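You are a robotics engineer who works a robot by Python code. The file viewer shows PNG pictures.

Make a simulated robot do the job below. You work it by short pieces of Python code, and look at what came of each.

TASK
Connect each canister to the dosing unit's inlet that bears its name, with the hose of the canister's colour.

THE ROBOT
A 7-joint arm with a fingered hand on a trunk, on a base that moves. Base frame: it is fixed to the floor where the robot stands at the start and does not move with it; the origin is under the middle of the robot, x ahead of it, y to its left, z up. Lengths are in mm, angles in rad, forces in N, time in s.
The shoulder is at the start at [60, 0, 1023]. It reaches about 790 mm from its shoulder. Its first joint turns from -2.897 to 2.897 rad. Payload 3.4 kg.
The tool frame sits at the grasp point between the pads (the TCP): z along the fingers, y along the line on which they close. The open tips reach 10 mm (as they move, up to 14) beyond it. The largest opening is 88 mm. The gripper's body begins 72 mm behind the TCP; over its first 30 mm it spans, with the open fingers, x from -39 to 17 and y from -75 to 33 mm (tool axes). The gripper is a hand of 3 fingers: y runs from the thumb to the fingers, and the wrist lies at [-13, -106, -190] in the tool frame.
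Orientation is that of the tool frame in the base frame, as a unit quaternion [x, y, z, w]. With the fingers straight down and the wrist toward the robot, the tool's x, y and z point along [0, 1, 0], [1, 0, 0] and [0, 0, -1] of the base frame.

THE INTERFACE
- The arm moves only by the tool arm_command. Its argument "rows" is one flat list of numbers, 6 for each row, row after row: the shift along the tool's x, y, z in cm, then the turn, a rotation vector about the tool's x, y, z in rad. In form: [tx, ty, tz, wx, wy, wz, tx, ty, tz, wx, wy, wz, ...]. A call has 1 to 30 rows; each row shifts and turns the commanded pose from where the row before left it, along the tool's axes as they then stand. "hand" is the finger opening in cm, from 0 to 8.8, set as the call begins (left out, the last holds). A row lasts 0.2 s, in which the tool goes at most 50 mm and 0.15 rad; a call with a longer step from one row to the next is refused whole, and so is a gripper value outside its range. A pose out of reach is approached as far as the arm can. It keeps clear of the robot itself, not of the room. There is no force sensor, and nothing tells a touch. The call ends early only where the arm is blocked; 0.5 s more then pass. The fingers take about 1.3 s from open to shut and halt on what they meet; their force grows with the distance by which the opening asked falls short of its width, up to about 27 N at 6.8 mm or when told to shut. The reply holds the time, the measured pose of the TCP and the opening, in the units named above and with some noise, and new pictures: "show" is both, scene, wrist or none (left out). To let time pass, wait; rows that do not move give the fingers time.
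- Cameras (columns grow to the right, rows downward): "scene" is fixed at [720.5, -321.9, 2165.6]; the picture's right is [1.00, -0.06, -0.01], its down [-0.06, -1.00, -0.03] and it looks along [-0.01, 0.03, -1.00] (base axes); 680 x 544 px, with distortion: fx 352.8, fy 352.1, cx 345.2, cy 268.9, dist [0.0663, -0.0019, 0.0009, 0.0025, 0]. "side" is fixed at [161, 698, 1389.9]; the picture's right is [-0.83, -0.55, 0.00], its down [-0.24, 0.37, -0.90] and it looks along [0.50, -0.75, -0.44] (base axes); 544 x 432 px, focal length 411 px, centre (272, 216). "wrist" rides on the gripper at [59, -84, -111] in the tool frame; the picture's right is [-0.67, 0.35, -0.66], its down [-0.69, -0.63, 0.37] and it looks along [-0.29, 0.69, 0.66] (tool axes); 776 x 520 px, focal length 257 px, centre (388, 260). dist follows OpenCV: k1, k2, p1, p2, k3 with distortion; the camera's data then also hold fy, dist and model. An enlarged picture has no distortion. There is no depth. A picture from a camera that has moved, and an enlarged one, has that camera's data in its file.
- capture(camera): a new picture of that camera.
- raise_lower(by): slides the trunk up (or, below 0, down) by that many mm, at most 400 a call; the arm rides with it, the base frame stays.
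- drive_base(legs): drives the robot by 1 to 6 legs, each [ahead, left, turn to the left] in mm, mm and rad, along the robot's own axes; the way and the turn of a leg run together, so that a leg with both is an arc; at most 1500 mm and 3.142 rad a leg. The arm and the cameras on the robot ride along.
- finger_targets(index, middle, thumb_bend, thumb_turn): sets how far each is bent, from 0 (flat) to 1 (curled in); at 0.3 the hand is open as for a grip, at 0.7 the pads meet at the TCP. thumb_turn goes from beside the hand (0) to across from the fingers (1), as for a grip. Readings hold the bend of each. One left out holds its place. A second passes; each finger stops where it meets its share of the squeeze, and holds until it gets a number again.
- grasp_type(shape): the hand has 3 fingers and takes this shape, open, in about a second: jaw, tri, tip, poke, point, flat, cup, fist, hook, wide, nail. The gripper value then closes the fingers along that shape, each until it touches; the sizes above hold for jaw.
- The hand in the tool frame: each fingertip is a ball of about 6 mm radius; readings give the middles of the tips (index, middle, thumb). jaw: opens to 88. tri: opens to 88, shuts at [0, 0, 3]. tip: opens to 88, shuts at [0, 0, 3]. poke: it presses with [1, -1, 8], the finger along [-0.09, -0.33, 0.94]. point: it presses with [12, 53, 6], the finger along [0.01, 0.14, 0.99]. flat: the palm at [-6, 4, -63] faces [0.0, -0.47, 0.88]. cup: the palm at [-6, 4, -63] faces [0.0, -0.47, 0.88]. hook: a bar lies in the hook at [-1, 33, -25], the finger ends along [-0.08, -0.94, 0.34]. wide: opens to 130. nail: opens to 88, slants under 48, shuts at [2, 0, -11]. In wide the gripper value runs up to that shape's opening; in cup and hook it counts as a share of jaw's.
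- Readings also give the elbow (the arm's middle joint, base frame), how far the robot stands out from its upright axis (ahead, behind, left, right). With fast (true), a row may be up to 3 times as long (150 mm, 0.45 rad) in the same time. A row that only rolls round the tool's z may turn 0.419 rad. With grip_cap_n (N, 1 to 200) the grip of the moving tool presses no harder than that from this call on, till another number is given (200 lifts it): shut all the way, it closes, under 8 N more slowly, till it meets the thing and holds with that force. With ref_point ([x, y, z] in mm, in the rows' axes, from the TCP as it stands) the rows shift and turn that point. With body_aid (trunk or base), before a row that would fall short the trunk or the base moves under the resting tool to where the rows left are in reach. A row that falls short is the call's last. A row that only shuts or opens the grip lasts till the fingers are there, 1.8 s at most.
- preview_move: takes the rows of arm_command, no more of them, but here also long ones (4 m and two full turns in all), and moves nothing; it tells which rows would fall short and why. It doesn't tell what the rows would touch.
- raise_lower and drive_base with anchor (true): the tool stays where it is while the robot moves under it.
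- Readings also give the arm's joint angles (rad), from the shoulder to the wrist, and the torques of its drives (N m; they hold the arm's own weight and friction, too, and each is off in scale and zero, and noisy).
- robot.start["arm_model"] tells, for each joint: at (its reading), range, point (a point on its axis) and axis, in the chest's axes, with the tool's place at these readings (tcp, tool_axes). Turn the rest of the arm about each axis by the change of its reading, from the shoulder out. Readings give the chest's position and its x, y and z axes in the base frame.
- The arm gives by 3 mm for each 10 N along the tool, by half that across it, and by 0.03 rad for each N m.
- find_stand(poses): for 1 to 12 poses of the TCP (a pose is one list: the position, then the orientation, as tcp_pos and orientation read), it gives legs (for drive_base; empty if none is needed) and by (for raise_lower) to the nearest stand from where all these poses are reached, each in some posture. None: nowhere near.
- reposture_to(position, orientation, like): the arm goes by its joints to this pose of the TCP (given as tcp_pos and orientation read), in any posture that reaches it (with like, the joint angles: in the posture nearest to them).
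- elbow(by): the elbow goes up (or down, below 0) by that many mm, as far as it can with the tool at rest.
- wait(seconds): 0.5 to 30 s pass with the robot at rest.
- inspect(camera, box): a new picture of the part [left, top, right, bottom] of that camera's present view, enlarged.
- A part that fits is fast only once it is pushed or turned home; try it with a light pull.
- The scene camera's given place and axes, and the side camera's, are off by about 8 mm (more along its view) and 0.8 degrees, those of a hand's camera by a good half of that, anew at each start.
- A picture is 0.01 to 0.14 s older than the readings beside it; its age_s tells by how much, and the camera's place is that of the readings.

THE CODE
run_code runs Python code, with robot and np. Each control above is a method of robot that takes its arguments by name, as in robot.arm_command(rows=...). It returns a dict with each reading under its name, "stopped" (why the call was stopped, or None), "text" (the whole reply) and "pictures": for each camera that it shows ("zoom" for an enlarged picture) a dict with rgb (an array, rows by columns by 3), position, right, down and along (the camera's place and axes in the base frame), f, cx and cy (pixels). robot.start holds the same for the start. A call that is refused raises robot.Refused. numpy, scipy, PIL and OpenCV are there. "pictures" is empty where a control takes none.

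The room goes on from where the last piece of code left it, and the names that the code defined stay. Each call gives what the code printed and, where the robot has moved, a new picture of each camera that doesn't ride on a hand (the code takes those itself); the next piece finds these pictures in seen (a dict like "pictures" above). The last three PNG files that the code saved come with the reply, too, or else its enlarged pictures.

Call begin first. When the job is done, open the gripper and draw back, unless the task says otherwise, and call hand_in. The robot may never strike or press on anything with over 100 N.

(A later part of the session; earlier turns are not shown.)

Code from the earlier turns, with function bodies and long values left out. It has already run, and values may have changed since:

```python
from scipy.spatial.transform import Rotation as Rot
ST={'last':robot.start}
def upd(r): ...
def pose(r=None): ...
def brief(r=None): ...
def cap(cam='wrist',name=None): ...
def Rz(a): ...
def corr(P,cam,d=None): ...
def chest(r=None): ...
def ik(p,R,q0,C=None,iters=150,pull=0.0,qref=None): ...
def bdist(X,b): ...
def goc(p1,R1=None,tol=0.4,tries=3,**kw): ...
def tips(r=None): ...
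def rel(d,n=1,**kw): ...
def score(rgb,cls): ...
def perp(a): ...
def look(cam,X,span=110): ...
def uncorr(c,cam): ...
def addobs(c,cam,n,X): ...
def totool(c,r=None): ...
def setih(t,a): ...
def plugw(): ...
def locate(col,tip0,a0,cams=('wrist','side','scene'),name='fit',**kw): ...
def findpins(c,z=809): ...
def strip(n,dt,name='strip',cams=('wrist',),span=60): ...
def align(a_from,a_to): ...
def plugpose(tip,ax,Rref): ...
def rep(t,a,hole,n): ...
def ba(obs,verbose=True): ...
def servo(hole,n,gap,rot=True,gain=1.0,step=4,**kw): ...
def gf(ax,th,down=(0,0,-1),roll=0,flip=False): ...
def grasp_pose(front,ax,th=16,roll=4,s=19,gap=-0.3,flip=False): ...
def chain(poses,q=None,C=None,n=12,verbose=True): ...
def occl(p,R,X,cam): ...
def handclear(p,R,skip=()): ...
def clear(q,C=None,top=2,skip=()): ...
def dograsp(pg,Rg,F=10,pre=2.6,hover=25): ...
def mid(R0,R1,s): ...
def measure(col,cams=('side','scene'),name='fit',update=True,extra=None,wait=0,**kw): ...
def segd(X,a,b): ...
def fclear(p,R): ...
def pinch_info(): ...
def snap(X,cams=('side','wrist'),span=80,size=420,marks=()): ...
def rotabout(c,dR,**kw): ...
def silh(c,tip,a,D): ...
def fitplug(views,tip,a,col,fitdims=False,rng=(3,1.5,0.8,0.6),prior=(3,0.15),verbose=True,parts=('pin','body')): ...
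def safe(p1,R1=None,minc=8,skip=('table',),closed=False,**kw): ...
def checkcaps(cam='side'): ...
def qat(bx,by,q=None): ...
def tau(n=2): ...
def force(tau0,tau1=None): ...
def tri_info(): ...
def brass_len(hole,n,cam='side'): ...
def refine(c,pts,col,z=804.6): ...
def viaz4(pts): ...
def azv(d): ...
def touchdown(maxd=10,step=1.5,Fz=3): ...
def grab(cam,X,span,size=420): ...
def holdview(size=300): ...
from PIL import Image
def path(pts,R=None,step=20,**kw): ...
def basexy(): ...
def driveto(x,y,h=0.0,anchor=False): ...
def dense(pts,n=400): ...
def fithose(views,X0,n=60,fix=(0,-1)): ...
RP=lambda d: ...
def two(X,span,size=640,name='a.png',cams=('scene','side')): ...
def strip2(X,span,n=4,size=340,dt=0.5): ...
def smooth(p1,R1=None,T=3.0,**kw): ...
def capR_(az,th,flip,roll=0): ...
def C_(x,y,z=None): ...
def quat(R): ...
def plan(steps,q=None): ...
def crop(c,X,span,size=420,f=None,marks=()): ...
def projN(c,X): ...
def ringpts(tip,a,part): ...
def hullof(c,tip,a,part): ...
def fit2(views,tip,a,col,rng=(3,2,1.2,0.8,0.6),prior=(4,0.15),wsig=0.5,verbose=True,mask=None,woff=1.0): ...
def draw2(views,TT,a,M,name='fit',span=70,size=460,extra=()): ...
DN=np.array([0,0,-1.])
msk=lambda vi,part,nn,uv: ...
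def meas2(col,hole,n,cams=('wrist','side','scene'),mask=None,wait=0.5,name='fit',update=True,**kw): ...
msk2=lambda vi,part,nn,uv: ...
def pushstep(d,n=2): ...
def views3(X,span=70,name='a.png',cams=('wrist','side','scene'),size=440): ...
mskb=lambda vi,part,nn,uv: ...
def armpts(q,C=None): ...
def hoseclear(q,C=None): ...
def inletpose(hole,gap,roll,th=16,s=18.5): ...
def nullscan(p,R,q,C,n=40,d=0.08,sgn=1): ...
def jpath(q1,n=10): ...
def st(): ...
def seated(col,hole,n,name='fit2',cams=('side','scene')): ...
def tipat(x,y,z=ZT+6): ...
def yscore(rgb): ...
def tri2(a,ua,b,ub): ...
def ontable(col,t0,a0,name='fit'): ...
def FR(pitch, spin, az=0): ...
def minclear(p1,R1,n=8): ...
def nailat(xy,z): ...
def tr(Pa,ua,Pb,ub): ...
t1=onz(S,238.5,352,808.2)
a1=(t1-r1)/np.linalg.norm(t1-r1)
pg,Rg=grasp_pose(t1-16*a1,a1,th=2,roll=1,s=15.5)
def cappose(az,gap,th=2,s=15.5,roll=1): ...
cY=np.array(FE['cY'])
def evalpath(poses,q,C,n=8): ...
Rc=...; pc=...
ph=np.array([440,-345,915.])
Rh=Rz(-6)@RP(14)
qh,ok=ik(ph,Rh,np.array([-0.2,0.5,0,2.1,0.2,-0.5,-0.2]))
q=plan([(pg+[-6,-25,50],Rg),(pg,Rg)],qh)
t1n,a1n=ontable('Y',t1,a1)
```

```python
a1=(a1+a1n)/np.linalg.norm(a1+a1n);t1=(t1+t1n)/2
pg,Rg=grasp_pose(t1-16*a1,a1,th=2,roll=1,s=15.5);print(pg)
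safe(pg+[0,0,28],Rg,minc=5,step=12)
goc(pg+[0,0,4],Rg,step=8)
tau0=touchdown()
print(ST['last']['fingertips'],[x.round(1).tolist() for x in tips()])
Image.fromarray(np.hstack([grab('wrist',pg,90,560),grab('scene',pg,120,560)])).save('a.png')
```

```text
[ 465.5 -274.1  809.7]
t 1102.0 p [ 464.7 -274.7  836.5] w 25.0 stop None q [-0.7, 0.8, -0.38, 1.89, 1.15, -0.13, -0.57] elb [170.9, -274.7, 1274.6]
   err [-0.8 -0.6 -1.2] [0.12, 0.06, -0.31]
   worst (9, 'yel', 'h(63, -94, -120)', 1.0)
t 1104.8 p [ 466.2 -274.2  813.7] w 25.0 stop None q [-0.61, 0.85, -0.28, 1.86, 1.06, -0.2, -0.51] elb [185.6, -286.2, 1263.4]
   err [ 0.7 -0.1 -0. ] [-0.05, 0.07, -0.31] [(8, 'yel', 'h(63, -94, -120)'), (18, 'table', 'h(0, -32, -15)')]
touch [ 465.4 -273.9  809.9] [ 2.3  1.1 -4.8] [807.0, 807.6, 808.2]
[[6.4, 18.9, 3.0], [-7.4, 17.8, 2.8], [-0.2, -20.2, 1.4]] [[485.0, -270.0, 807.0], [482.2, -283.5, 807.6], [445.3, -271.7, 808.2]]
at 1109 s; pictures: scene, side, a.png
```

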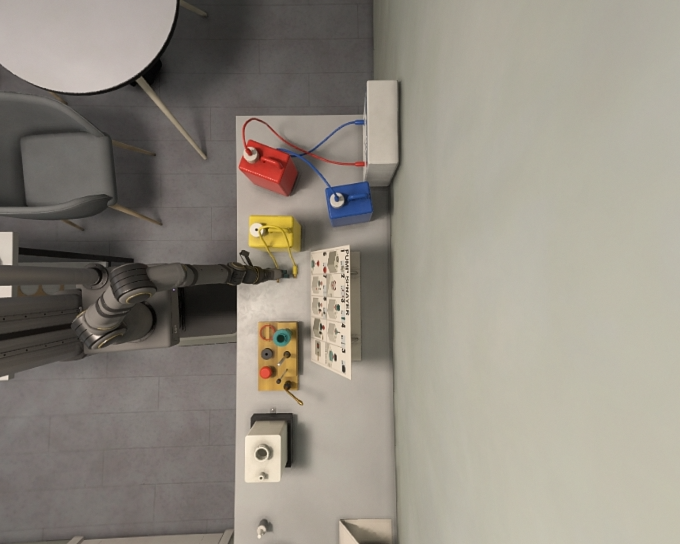

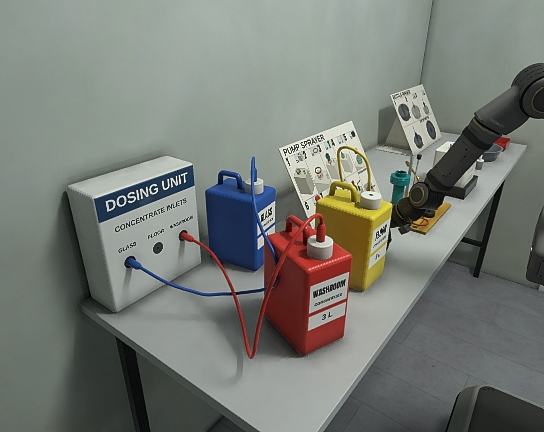

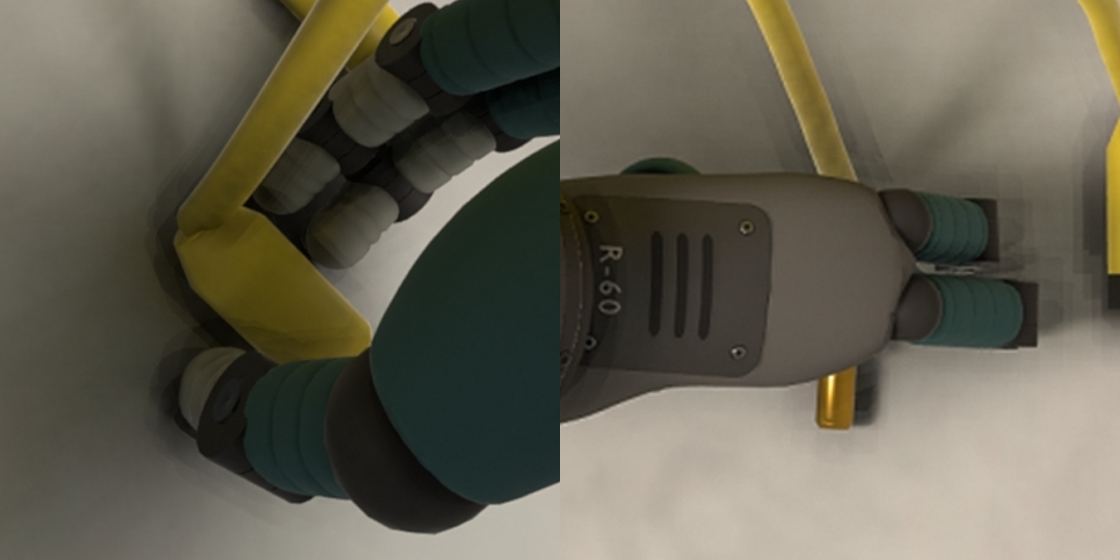

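```python
for F,n in [(6,5),(12,3),(16,3)]:
    r=upd(robot.arm_command(rows=[0.0]*6*n,hand=0.0,grip_cap_n=F));print(F,r['width'],r['fingertips'],[round(float(x[2]),1) for x in tips()])
setih(t1,a1)
rel([0,-2,16],n=4);brief();print(ST['last']['fingertips'])
t,a,V=meas2('Y',None,None,cams=('wrist','scene'));tri_info()
```

```text
6 8.3 [[8.0, 8.5, 3.0], [-7.4, 9.3, 5.0], [-0.7, -14.7, 2.7]] [808.4, 806.9, 808.6]
12 7.5 [[7.1, 8.9, 4.4], [-7.6, 9.3, 3.0], [-0.6, -14.4, 3.1]] [806.8, 808.7, 808.0]
16 6.7 [[8.1, 7.4, 4.5], [-7.8, 7.6, 1.8], [0.4, -15.0, 3.0]] [806.6, 809.9, 808.1]
t 1113.2 p [ 466.1 -276.2  825.3] w 7.1 stop None q [-0.64, 0.82, -0.32, 1.88, 1.09, -0.16, -0.54] elb [174.2, -279.8, 1267.7]
[[7.5, 7.4, 3.3], [-7.8, 7.6, 1.8], [-0.1, -14.1, 3.9]]
tip [ 458.5 -306.7  821.8] axis [-0.13, -0.991, -0.026] n [14, 25] med 0.45 sd [0.41, 0.13, 1.9] [1.3, 1.7] woff [0.52, 0.68]
in hand [-30.9  -3.3   4.9] [-0.998, -0.007, 0.064] w 7.1
(s 22.5 beyond 0.9) (s 7.3 beyond -1.6) (s 14.7 beyond 1.0) theta 3.6 yaw -0.4 w 7.1
at 1114 s; pictures: scene, side, fit.png
```

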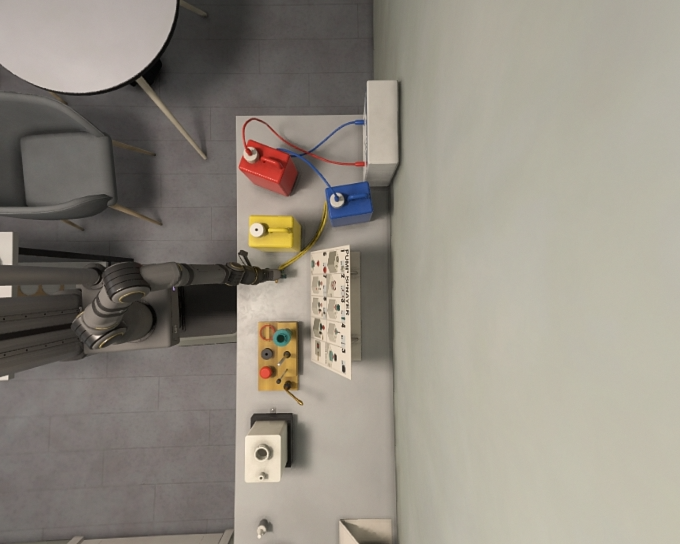

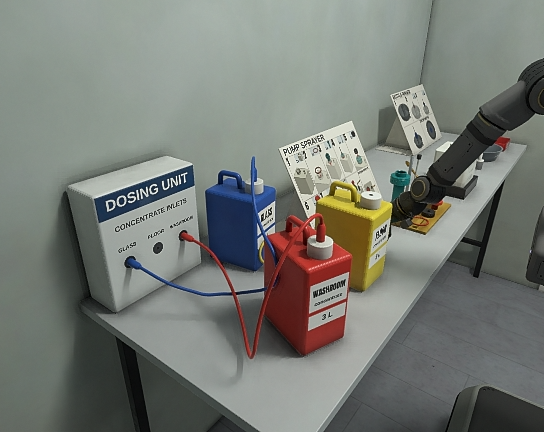

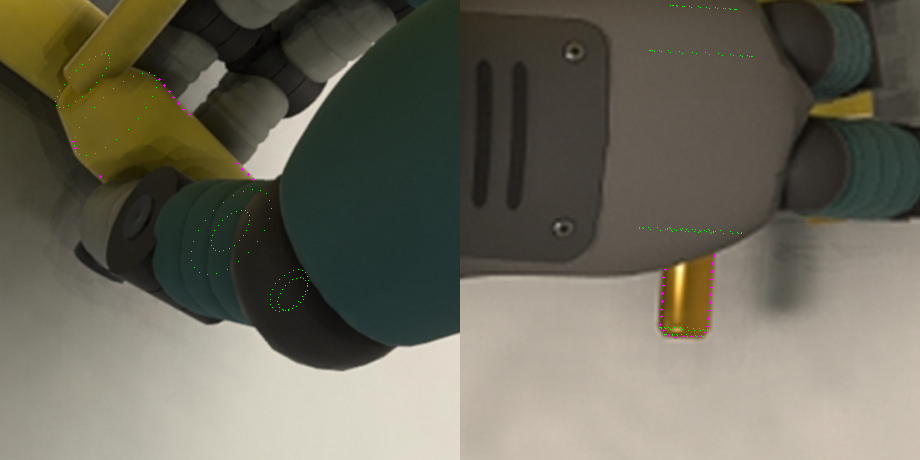

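```python
S=look('scene',np.array([600,-170,850.]),span=420);Image.fromarray(S['rgb']).resize((1020,816)).save('a.png')
D=look('side',np.array([640,-100,880.]),span=420);Image.fromarray(D['rgb']).resize((816,648)).save('b.png')
Wp=corr(cap('wrist'),'wrist');Image.fromarray(Wp['rgb']).save('c.png')
```

```text
at 1115 s; pictures: a.png, b.png, c.png
```

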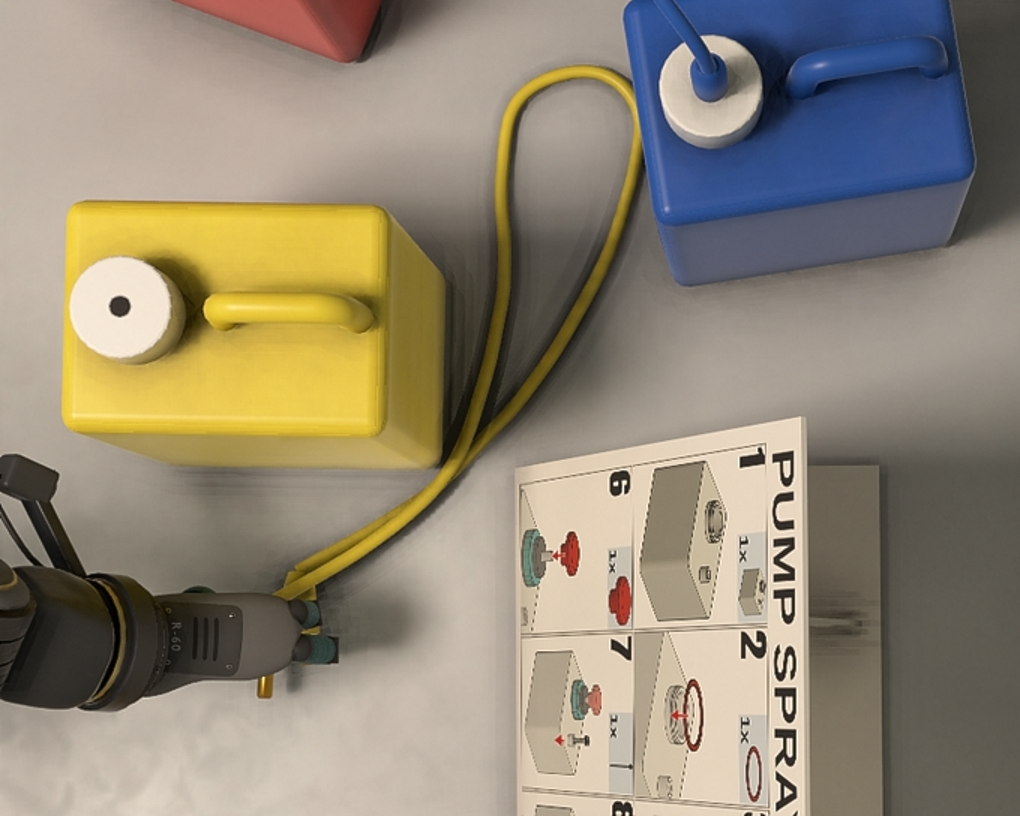

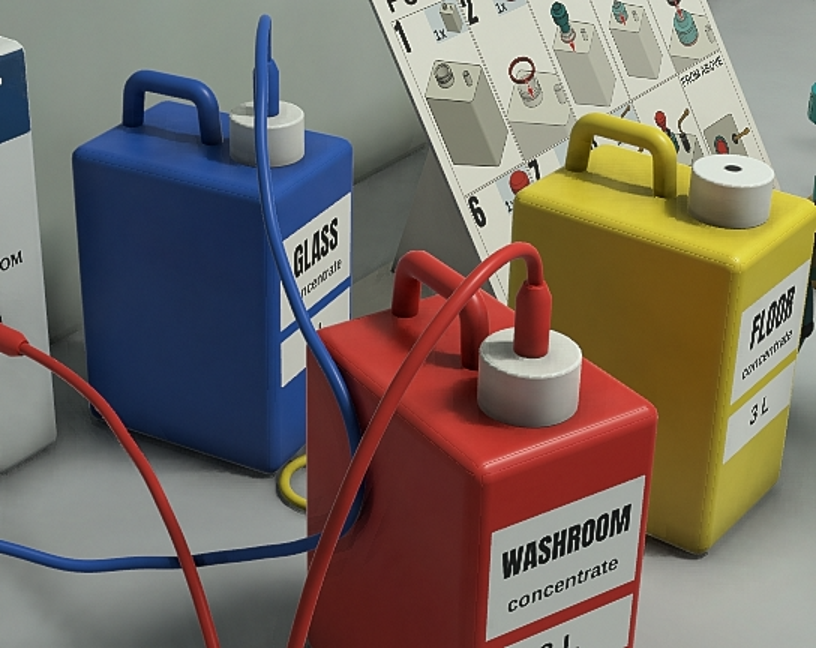

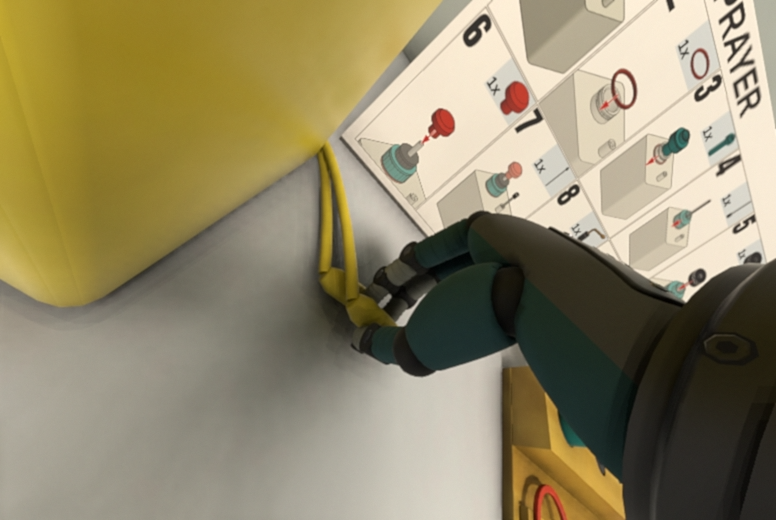

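```python
for i in range(4):
    upd(robot.wait(seconds=0.8));print(ST['last']['fingertips'],ST['last']['width'],ST['last']['bend'])
p,R=pose()
Image.fromarray(np.hstack([grab('wrist',p,70,560),grab('scene',p,100,560)])).save('a.png')
```

```text
[[7.5, 7.4, 3.3], [-7.8, 7.6, 1.8], [-0.1, -14.1, 3.9]] 7.1 [0.68, 0.68, 0.64, 1.0]
[[7.5, 7.4, 3.3], [-5.8, 8.0, 2.8], [-0.1, -14.1, 3.9]] 6.8 [0.68, 0.68, 0.64, 1.0]
[[7.5, 7.4, 3.3], [-5.8, 8.0, 2.8], [-0.1, -14.1, 3.9]] 6.8 [0.68, 0.68, 0.64, 1.0]
[[7.5, 7.4, 3.3], [-5.8, 8.0, 2.8], [-0.1, -14.1, 3.9]] 6.8 [0.68, 0.68, 0.64, 1.0]
at 1118 s; pictures: scene, side, a.png
```

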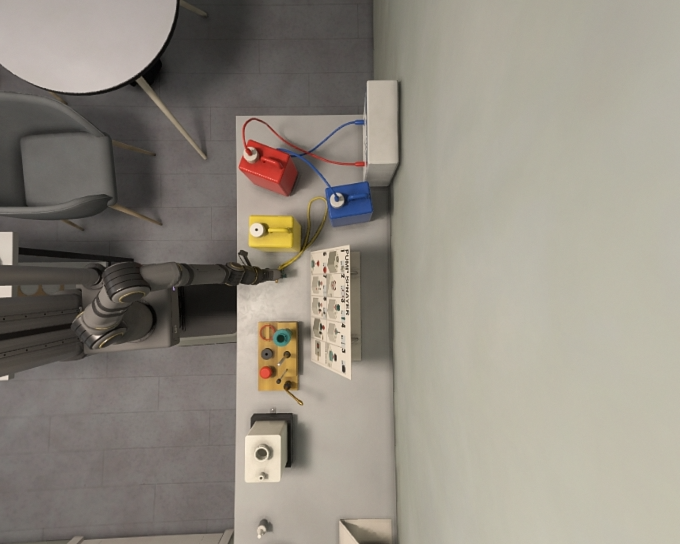

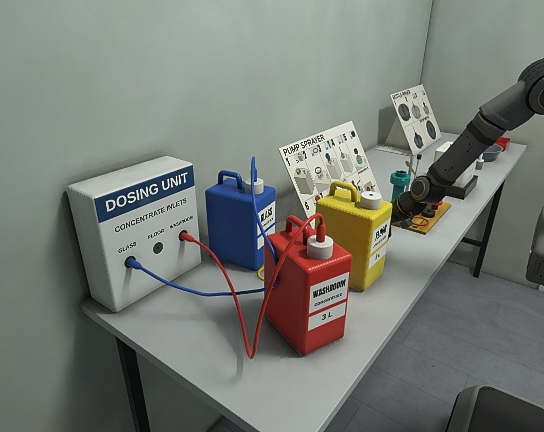

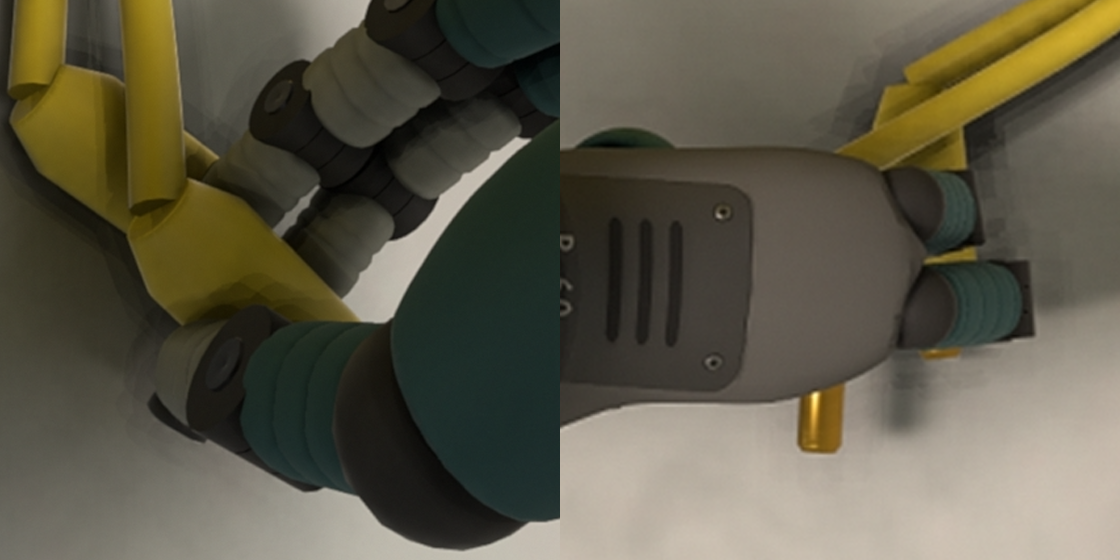

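```python
pc,Rc=cappose(20,25)
p,R=pose()
pts=[(p+[0,-10,30],Rg),((462,-290,935),mid(Rg,Rc,0.6)),((458,-262,1050),Rc)]
plan(pts)
path(pts,step=12)
print(ST['last']['fingertips'])
p,R=pose()
Image.fromarray(np.hstack([grab('wrist',p,90,420),grab('scene',np.array([560,-170,900]),420,420),grab('side',p,200,420)])).save('a.png')
```

```text
[-0.7, 0.74, -0.42, 1.93, 1.14, -0.1, -0.59] fail 0 minj6 0.10 maxstep 0.01 worst (9, 'yel', 'h(63, -94, -120)', 0.08) end [(16, 'yel', 'h(63, -94, -120)'), (52, 'capY', 'h(63, -94, -120)')]
[0.01, 0.64, 0.34, 2.32, 0.42, -1.12, 0.68] fail 0 minj6 0.24 maxstep 0.25 worst (21, 'yel', 'h(63, -94, -120)', 0.08) end [(74, 'yel', 'h(63, -94, -120)'), (99, 'card2', 'h(10, 32, -15)')]
[-0.06, 0.62, 0.58, 2.26, 0.81, -1.55, 1.08] fail 0 minj6 1.16 maxstep 0.04 worst (57, 'yel', 'h(0, -44, -35)', 0.75) end [(62, 'yel', 'h(0, -44, -35)'), (76, 'capY', 'h(0, -44, -35)')]
t 1123.3 p [ 458.3 -261.1 1047.7] w 6.5 stop None q [-0.09, 0.61, 0.54, 2.26, 0.82, -1.54, 1.1] elb [168.8, -366.3, 1310.0]
   err [ 0.3  0.9 -2.3]
[[7.6, 8.9, 3.0], [-6.8, 7.7, 2.8], [-0.1, -14.1, 3.9]]
at 1123 s; pictures: scene, side, a.png
```

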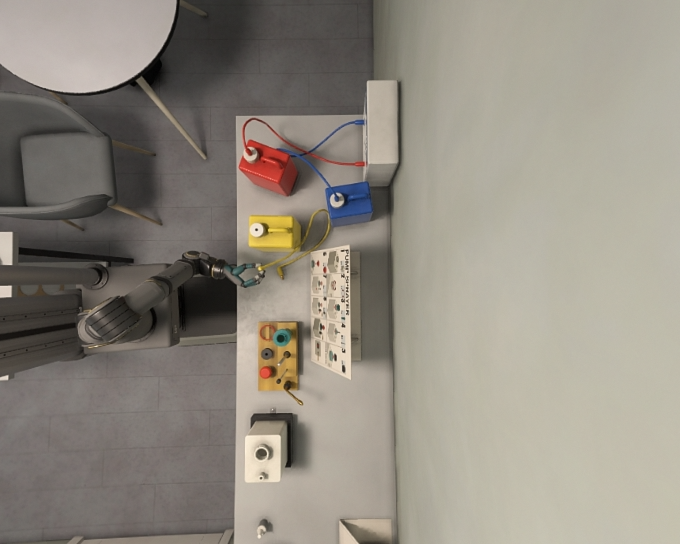

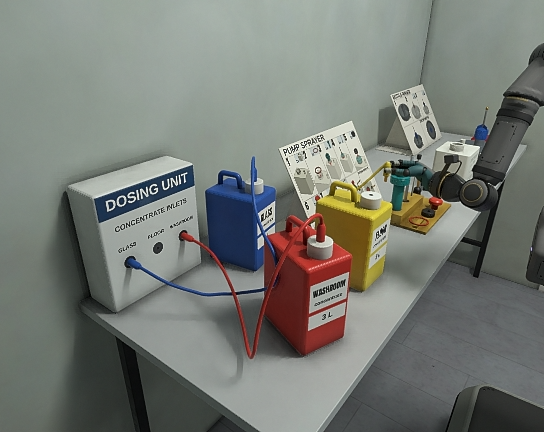

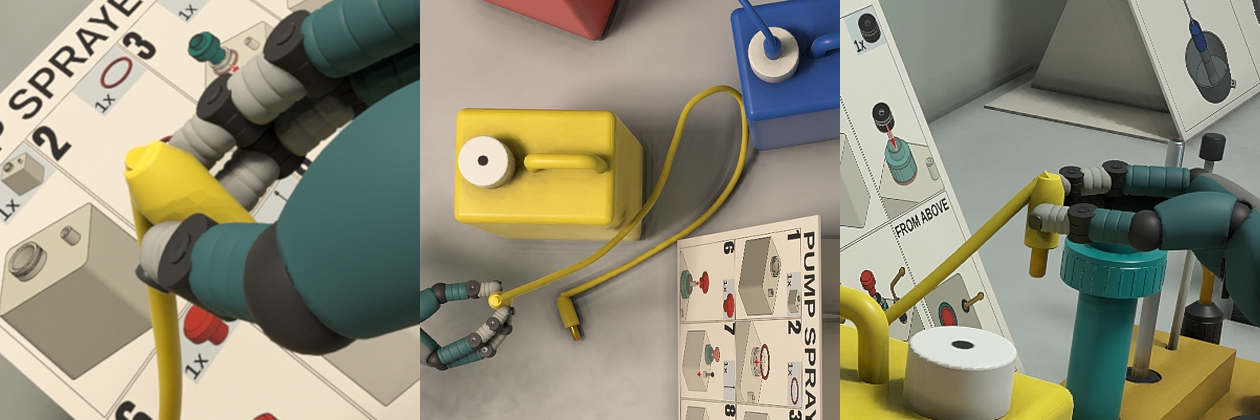

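```python
pc,Rc=cappose(20,22)
pts=[((470,-245,1130),Rc),((pc[0]+5,pc[1],1125),Rc),(pc,Rc)]
plan(pts)
path(pts,step=12)
print(ST['last']['fingertips'])
t,a,V=meas2('Y',cY,DN);tri_info()
p,R=pose()
Image.fromarray(np.hstack([grab('scene',np.array([560,-130,900]),420,600),grab('side',p+[40,0,-40],260,600)])).save('a.png')
```

```text
[-0.05, 0.36, 0.63, 2.21, 0.98, -1.35, 0.91] fail 0 minj6 1.35 maxstep 0.02 worst (66, 'yel', 'h(0, -44, -35)', 0.08) end [(112, 'capY', 'h(0, -44, -35)'), (112, 'yel', 'h(-13, -52, -119)')]
[-0.32, 0.61, 0.69, 1.91, 1.09, -1.59, 0.74] fail 0 minj6 1.37 maxstep 0.03 worst (76, 'yelH', 'h(-10, 32, -15)', 1.0) end [(76, 'yelH', 'h(-10, 32, -15)'), (81, 'capY', 'h(-10, 32, -15)')]
[-0.37, 0.73, 0.65, 1.92, 1.04, -1.65, 0.84] fail 0 minj6 1.59 maxstep 0.01 worst (38, 'capY', 'h(-10, 32, -15)', 1.0) end [(38, 'capY', 'h(-10, 32, -15)'), (49, 'yelH', 'h(-10, 32, -15)')]
t 1128.2 p [ 441.4 -131.9 1083.4] w 6.5 stop None q [-0.36, 0.71, 0.66, 1.94, 1.05, -1.64, 0.83] elb [169.1, -315.2, 1294.1]
   err [-3.2 -1.1  2.8]
[[7.6, 8.9, 3.0], [-7.7, 9.2, 2.7], [-0.1, -14.1, 3.9]]
tip [ 443.9 -127.7 1048.3] axis [-0.014, 0.001, -1.0] n [37, 65, 25] med 0.35 sd [0.18, 0.43, 0.14] [0.6, 0.3] woff [0.77, -0.38]
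in hand [-34.9  -3.1   5. ] [-1.0, -0.01, 0.03] w 6.5
gap 21.3 lat -3.7 -2.0  ang -0.8 -0.1
(s 26.7 beyond -0.7) (s 11.4 beyond -1.5) (s 18.7 beyond -0.0) theta 1.7 yaw -0.6 w 6.5
at 1129 s; pictures: scene, side, fit.png, a.png
```

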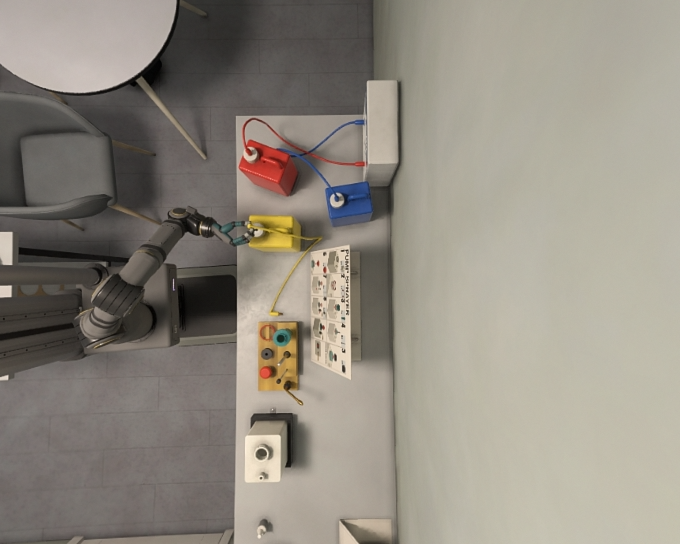

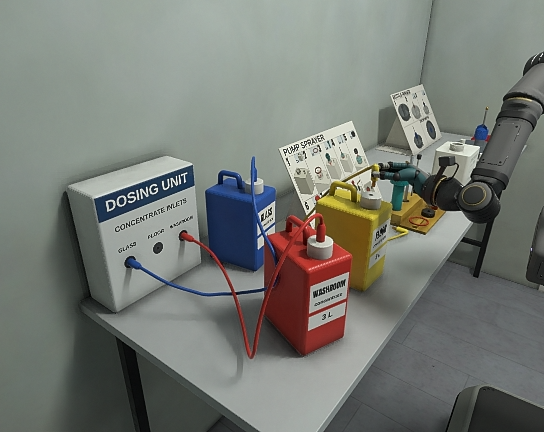

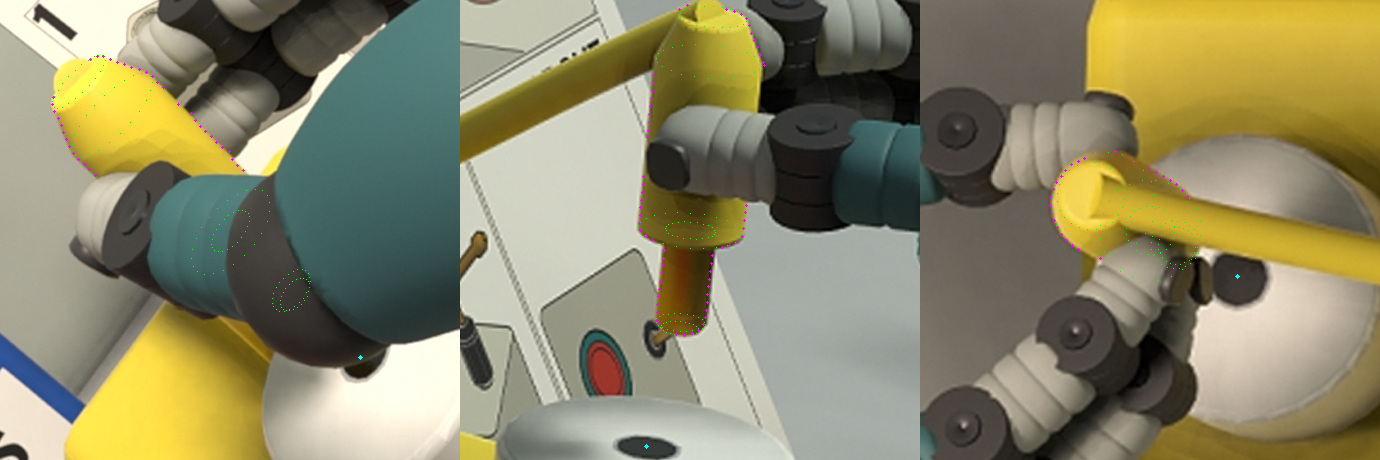

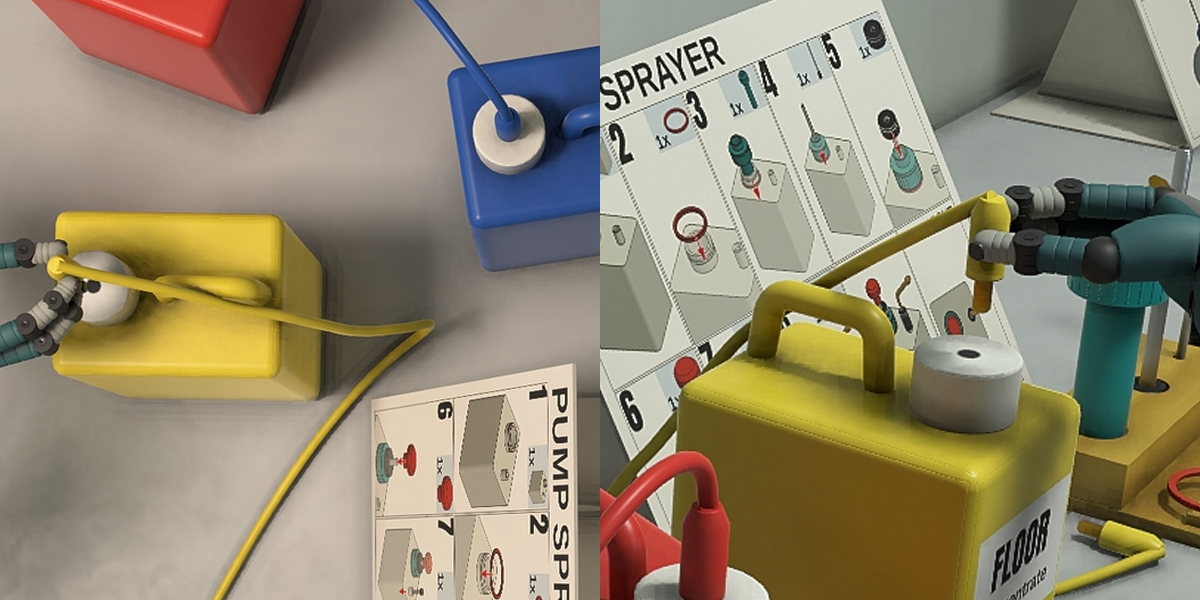

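```python
servo(cY,DN,5,rot=False)
t,a,V=meas2('Y',cY,DN,wait=0.5);tri_info()
```

```text
tip [ 448.3 -130.6 1032.5] axis [-0.012, -0.012, -1.0] n [34, 66, 32] med 0.27 sd [0.15, 0.33, 0.12] [0.5, 0.2] woff [1.55, -0.8]
in hand [-32.8  -1.8   4.7] [-1.0, 0.004, 0.027] w 6.5
gap 5.5 lat 0.7 0.8  ang -0.7 0.7
(s 24.4 beyond -0.6) (s 9.2 beyond -1.3) (s 16.8 beyond 0.1) theta 1.6 yaw 0.2 w 6.5
at 1131 s; pictures: scene, side, fit.png
```

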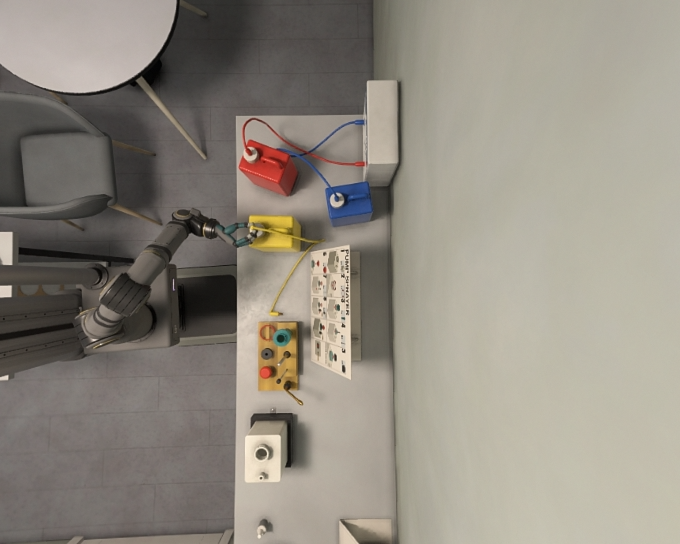

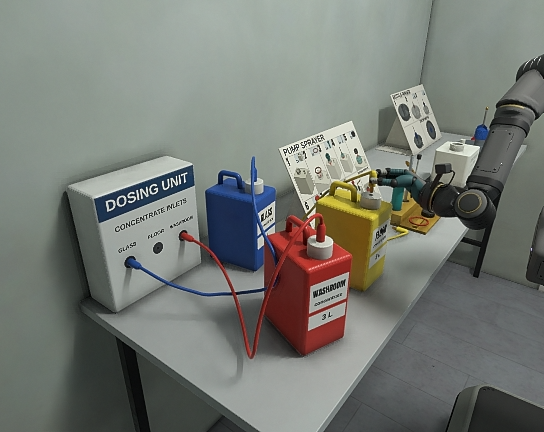

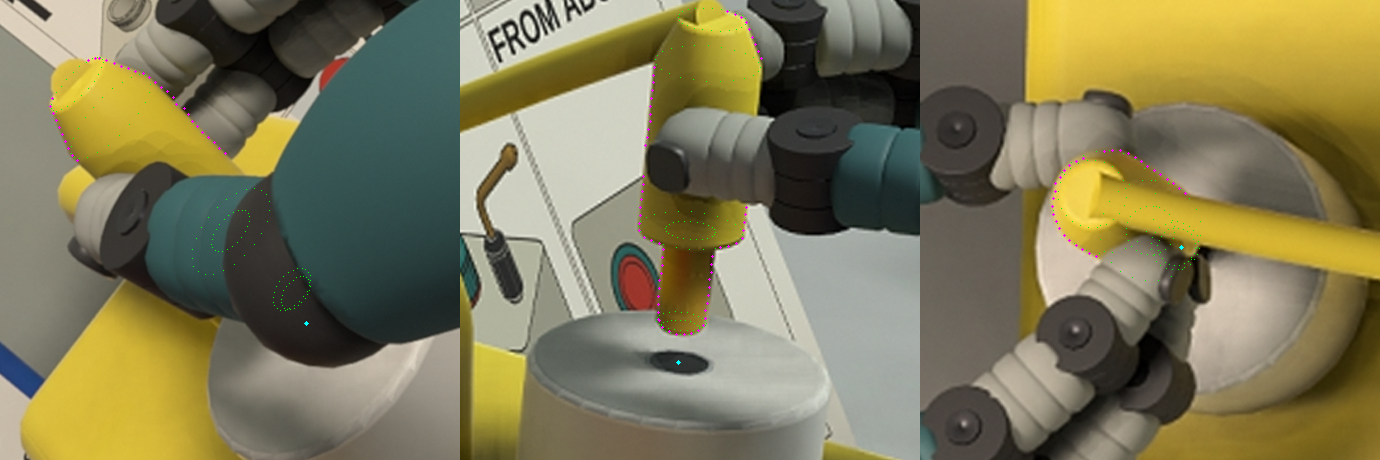

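```python
servo(cY,DN,2.2,rot=False,gain=0.8)
t,a,V=meas2('Y',cY,DN,wait=0.5);tri_info()
```

```text
tip [ 447.8 -128.9 1029.5] axis [-0.016, -0.003, -1.0] n [34, 66, 30] med 0.28 sd [0.17, 0.36, 0.12] [0.6, 0.2] woff [0.39, -2.11]
in hand [-33.   -3.5   4.5] [-1.0, -0.007, 0.026] w 6.5
gap 2.5 lat 0.2 -0.9  ang -0.9 0.2
(s 24.7 beyond -0.4) (s 9.5 beyond -1.1) (s 16.9 beyond 0.3) theta 1.5 yaw -0.4 w 6.5
at 1132 s; pictures: scene, side, fit.png
```

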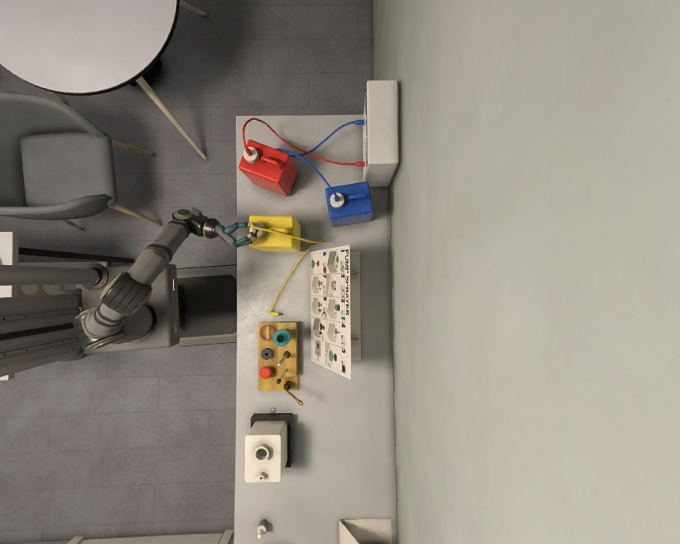

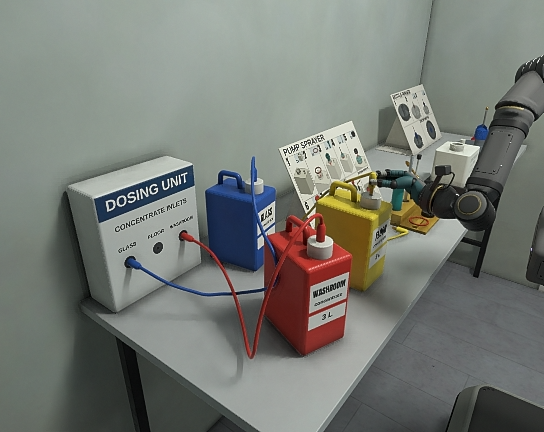

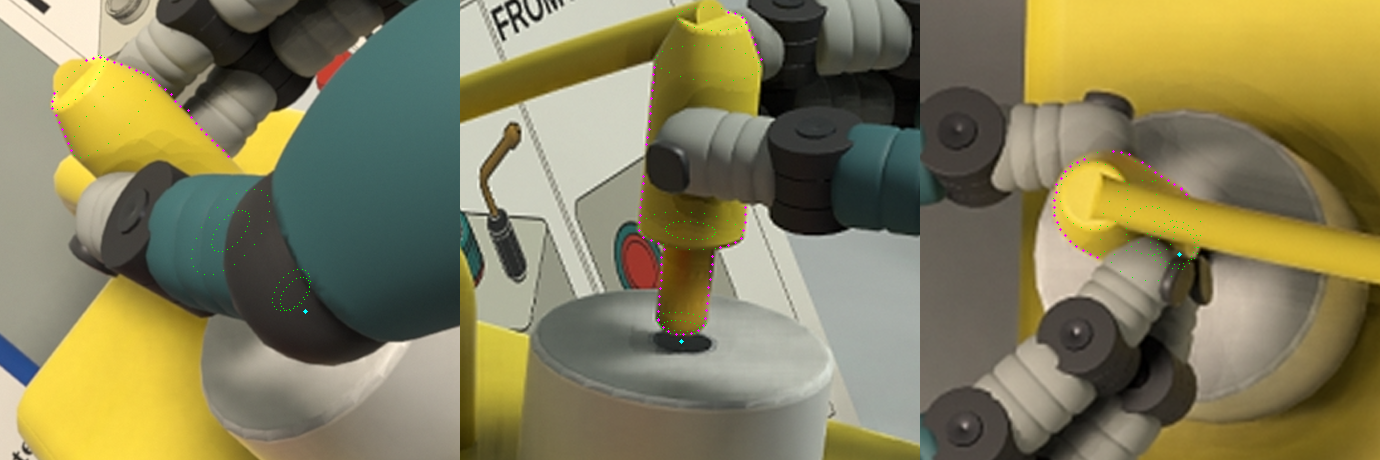

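```python
tau0=tau(2)
F=pushstep([0,-0.4,-3])
for i in range(2):
    if F[2]<-5: break
    F=pushstep([0,0,-3])
t,a,V=meas2('Y',cY,DN,wait=0,mask=mskb);tri_info()
```

```text
p [ 444.  -133.5 1059.5] tip [ 445.8 -129.3 1026.3] F [-0.  -0.   0.1] 6.5
p [ 445.3 -134.2 1058.1] tip [ 447.1 -130.  1024.9] F [-0.1  0.6 -0.9] 6.6
p [ 446.1 -134.2 1054.6] tip [ 448.1 -130.  1021.4] F [ 0.4  1.6 -5.2] 6.6
tip [ 447.7 -129.6 1021. ] axis [-0.02, 0.005, -1.0] n [30, 41, 29] med 0.32 sd [0.29, 0.43, 0.12] [0.7, 0.4] woff [1.52, -2.25]
in hand [-33.5  -4.    4.3] [-1.0, -0.018, 0.021] w 6.6
gap -6.1 lat 0.0 -0.1  ang -1.2 -0.3
(s 25.3 beyond -0.4) (s 10.0 beyond -1.0) (s 17.2 beyond 0.3) theta 1.2 yaw -1.0 w 6.6
at 1137 s; pictures: scene, side, fit.png
```

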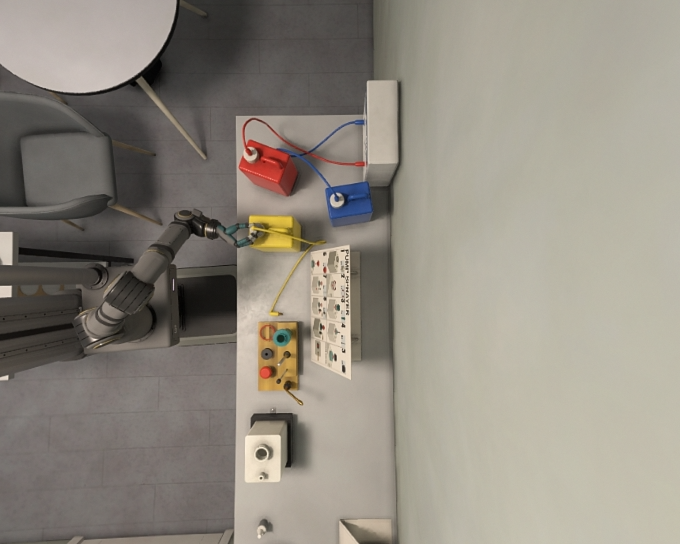

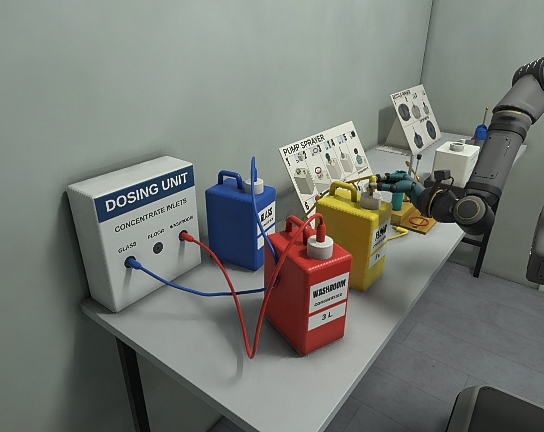

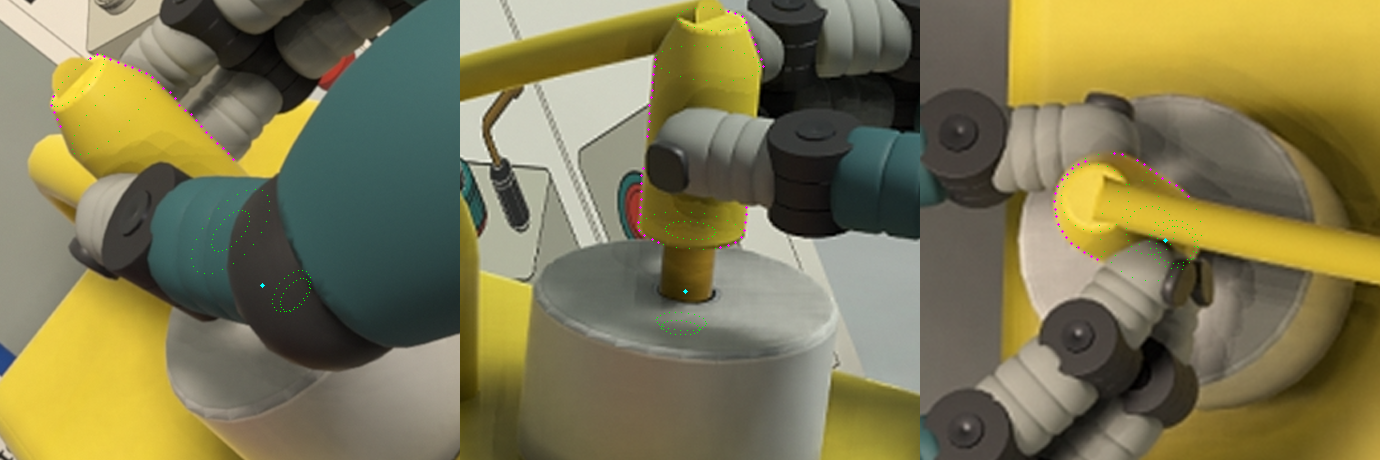

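```python
r=upd(robot.arm_command(rows=[0.0]*6*2,grip_cap_n=20));print(r['fingertips'])
for i in range(4):
    F=pushstep([-0.1,0,-3])
    if F[2]<-21 or plugw()[0][2]<cY[2]-16.3: break
t,a,V=meas2('Y',cY,DN,wait=0,mask=mskb);tri_info()
```

```text
[[8.0, 8.1, 3.0], [-3.7, 8.0, 3.4], [0.6, -14.8, 3.0]]
p [ 446.1 -134.5 1050.9] tip [ 447.5 -129.9 1017.3] F [ 0.2  2.2 -4.2] 6.4
p [ 446.5 -134.9 1050.4] tip [ 448.1 -130.3 1016.8] F [ 1.2  3.2 -9.2] 5.8
p [ 446.3 -134.8 1048. ] tip [ 447.9 -130.1 1014.4] F [  1.6   2.8 -12.3] 5.7
p [ 445.4 -134.2 1045.5] tip [ 447.1 -129.5 1011.9] F [ 2.4  1.4 -8.5] 4.1
tip [ 448.  -130.5 1015. ] axis [-0.008, -0.026, -1.0] n [33, 42, 27] med 0.26 sd [0.3, 0.44, 0.12] [0.7, 0.4] woff [0.6, -1.2]
in hand [-30.3  -2.7   4.7] [-1.0, 0.018, 0.019] w 4.1
gap -12.0 lat 0.4 0.8  ang -0.4 1.5
(s 23.1 beyond 0.0) (s 8.0 beyond -1.9) (s 17.2 beyond -0.8) theta 1.1 yaw 1.0 w 4.1
at 1143 s; pictures: scene, side, fit.png
```

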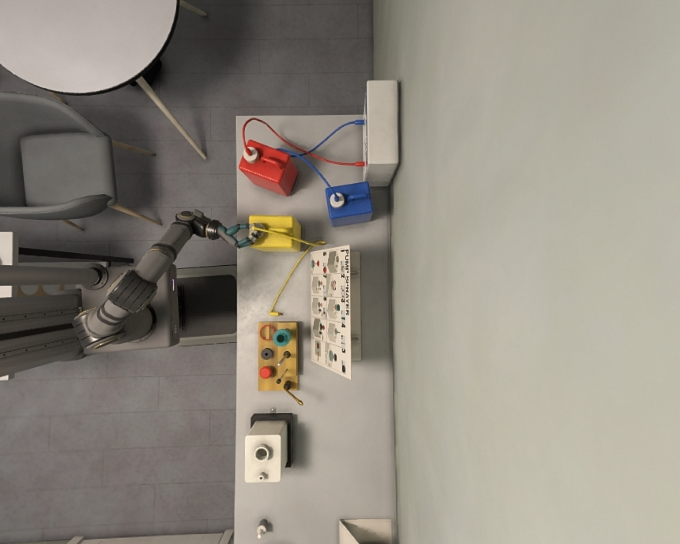

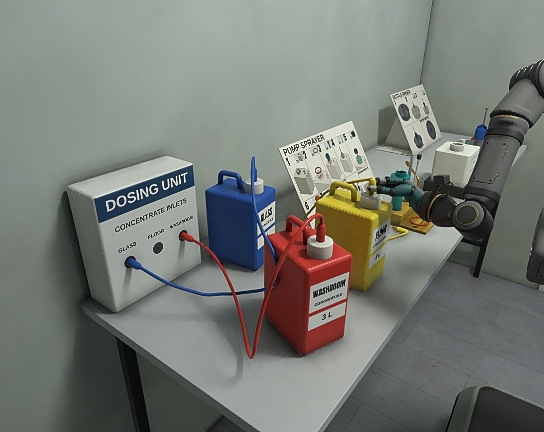

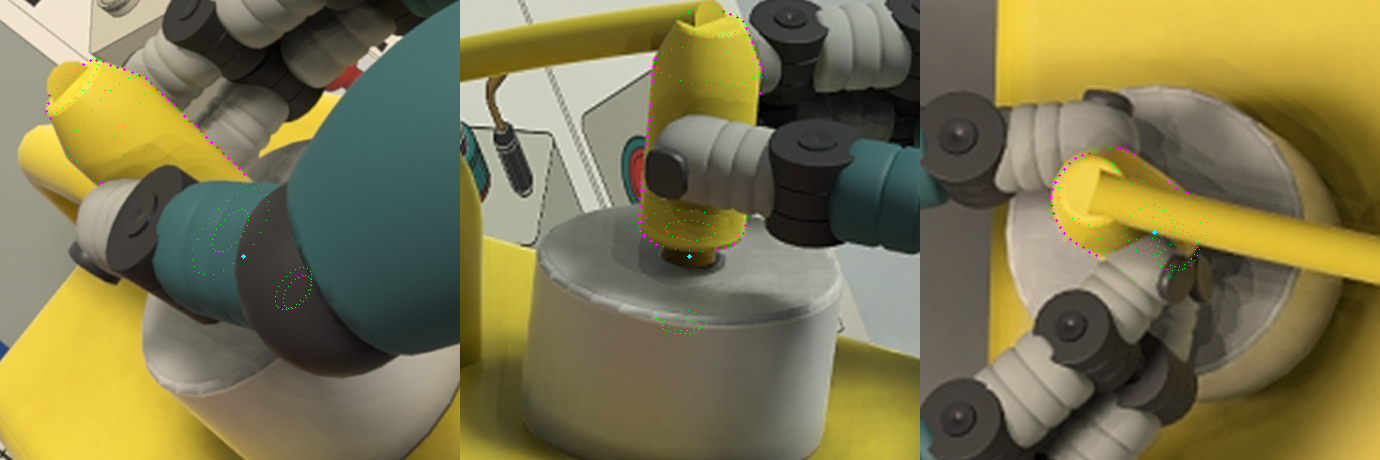

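```python
for i in range(3):
    F=pushstep([0,-0.5 if i==0 else 0,-2.5]);print(ST['last']['fingertips'])
    if F[2]<-22 or plugw()[0][2]<cY[2]-16.3: break
t,a,V=meas2('Y',cY,DN,wait=0,mask=mskb);tri_info()
```

```text
p [ 446.  -136.2 1044.1] tip [ 448.6 -132.5 1013.6] F [  2.5   2.3 -12.7] 4.0
[[9.0, 7.6, 4.0], [-4.4, 7.5, 3.4], [4.3, -14.0, 3.5]]
p [ 445.5 -134.9 1041.9] tip [ 448.3 -131.1 1011.5] F [  3.2   3.6 -15.9] 4.3
[[8.4, 8.8, 3.9], [-3.4, 8.2, 4.4], [5.5, -13.8, 3.4]]
p [ 444.8 -134.8 1040.9] tip [ 447.7 -131.1 1010.5] F [  4.2   4.5 -21.3] 5.4
[[6.9, 8.8, 4.1], [-9.9, 7.9, 3.7], [1.8, -14.2, 2.6]]
tip [ 447.8 -129.6 1010.7] axis [-0.007, 0.023, -1.0] n [28, 45, 29] med 0.33 sd [0.27, 0.42, 0.13] [0.6, 0.4] woff [1.07, -0.83]
in hand [-30.   -4.1   5.2] [-0.999, -0.029, 0.026] w 5.4
gap -16.3 lat 0.1 -0.1  ang -0.4 -1.3
(s 21.3 beyond -0.1) (s 4.5 beyond -1.0) (s 15.6 beyond -1.8) theta 1.5 yaw -1.7 w 5.4
at 1146 s; pictures: scene, side, fit.png
```

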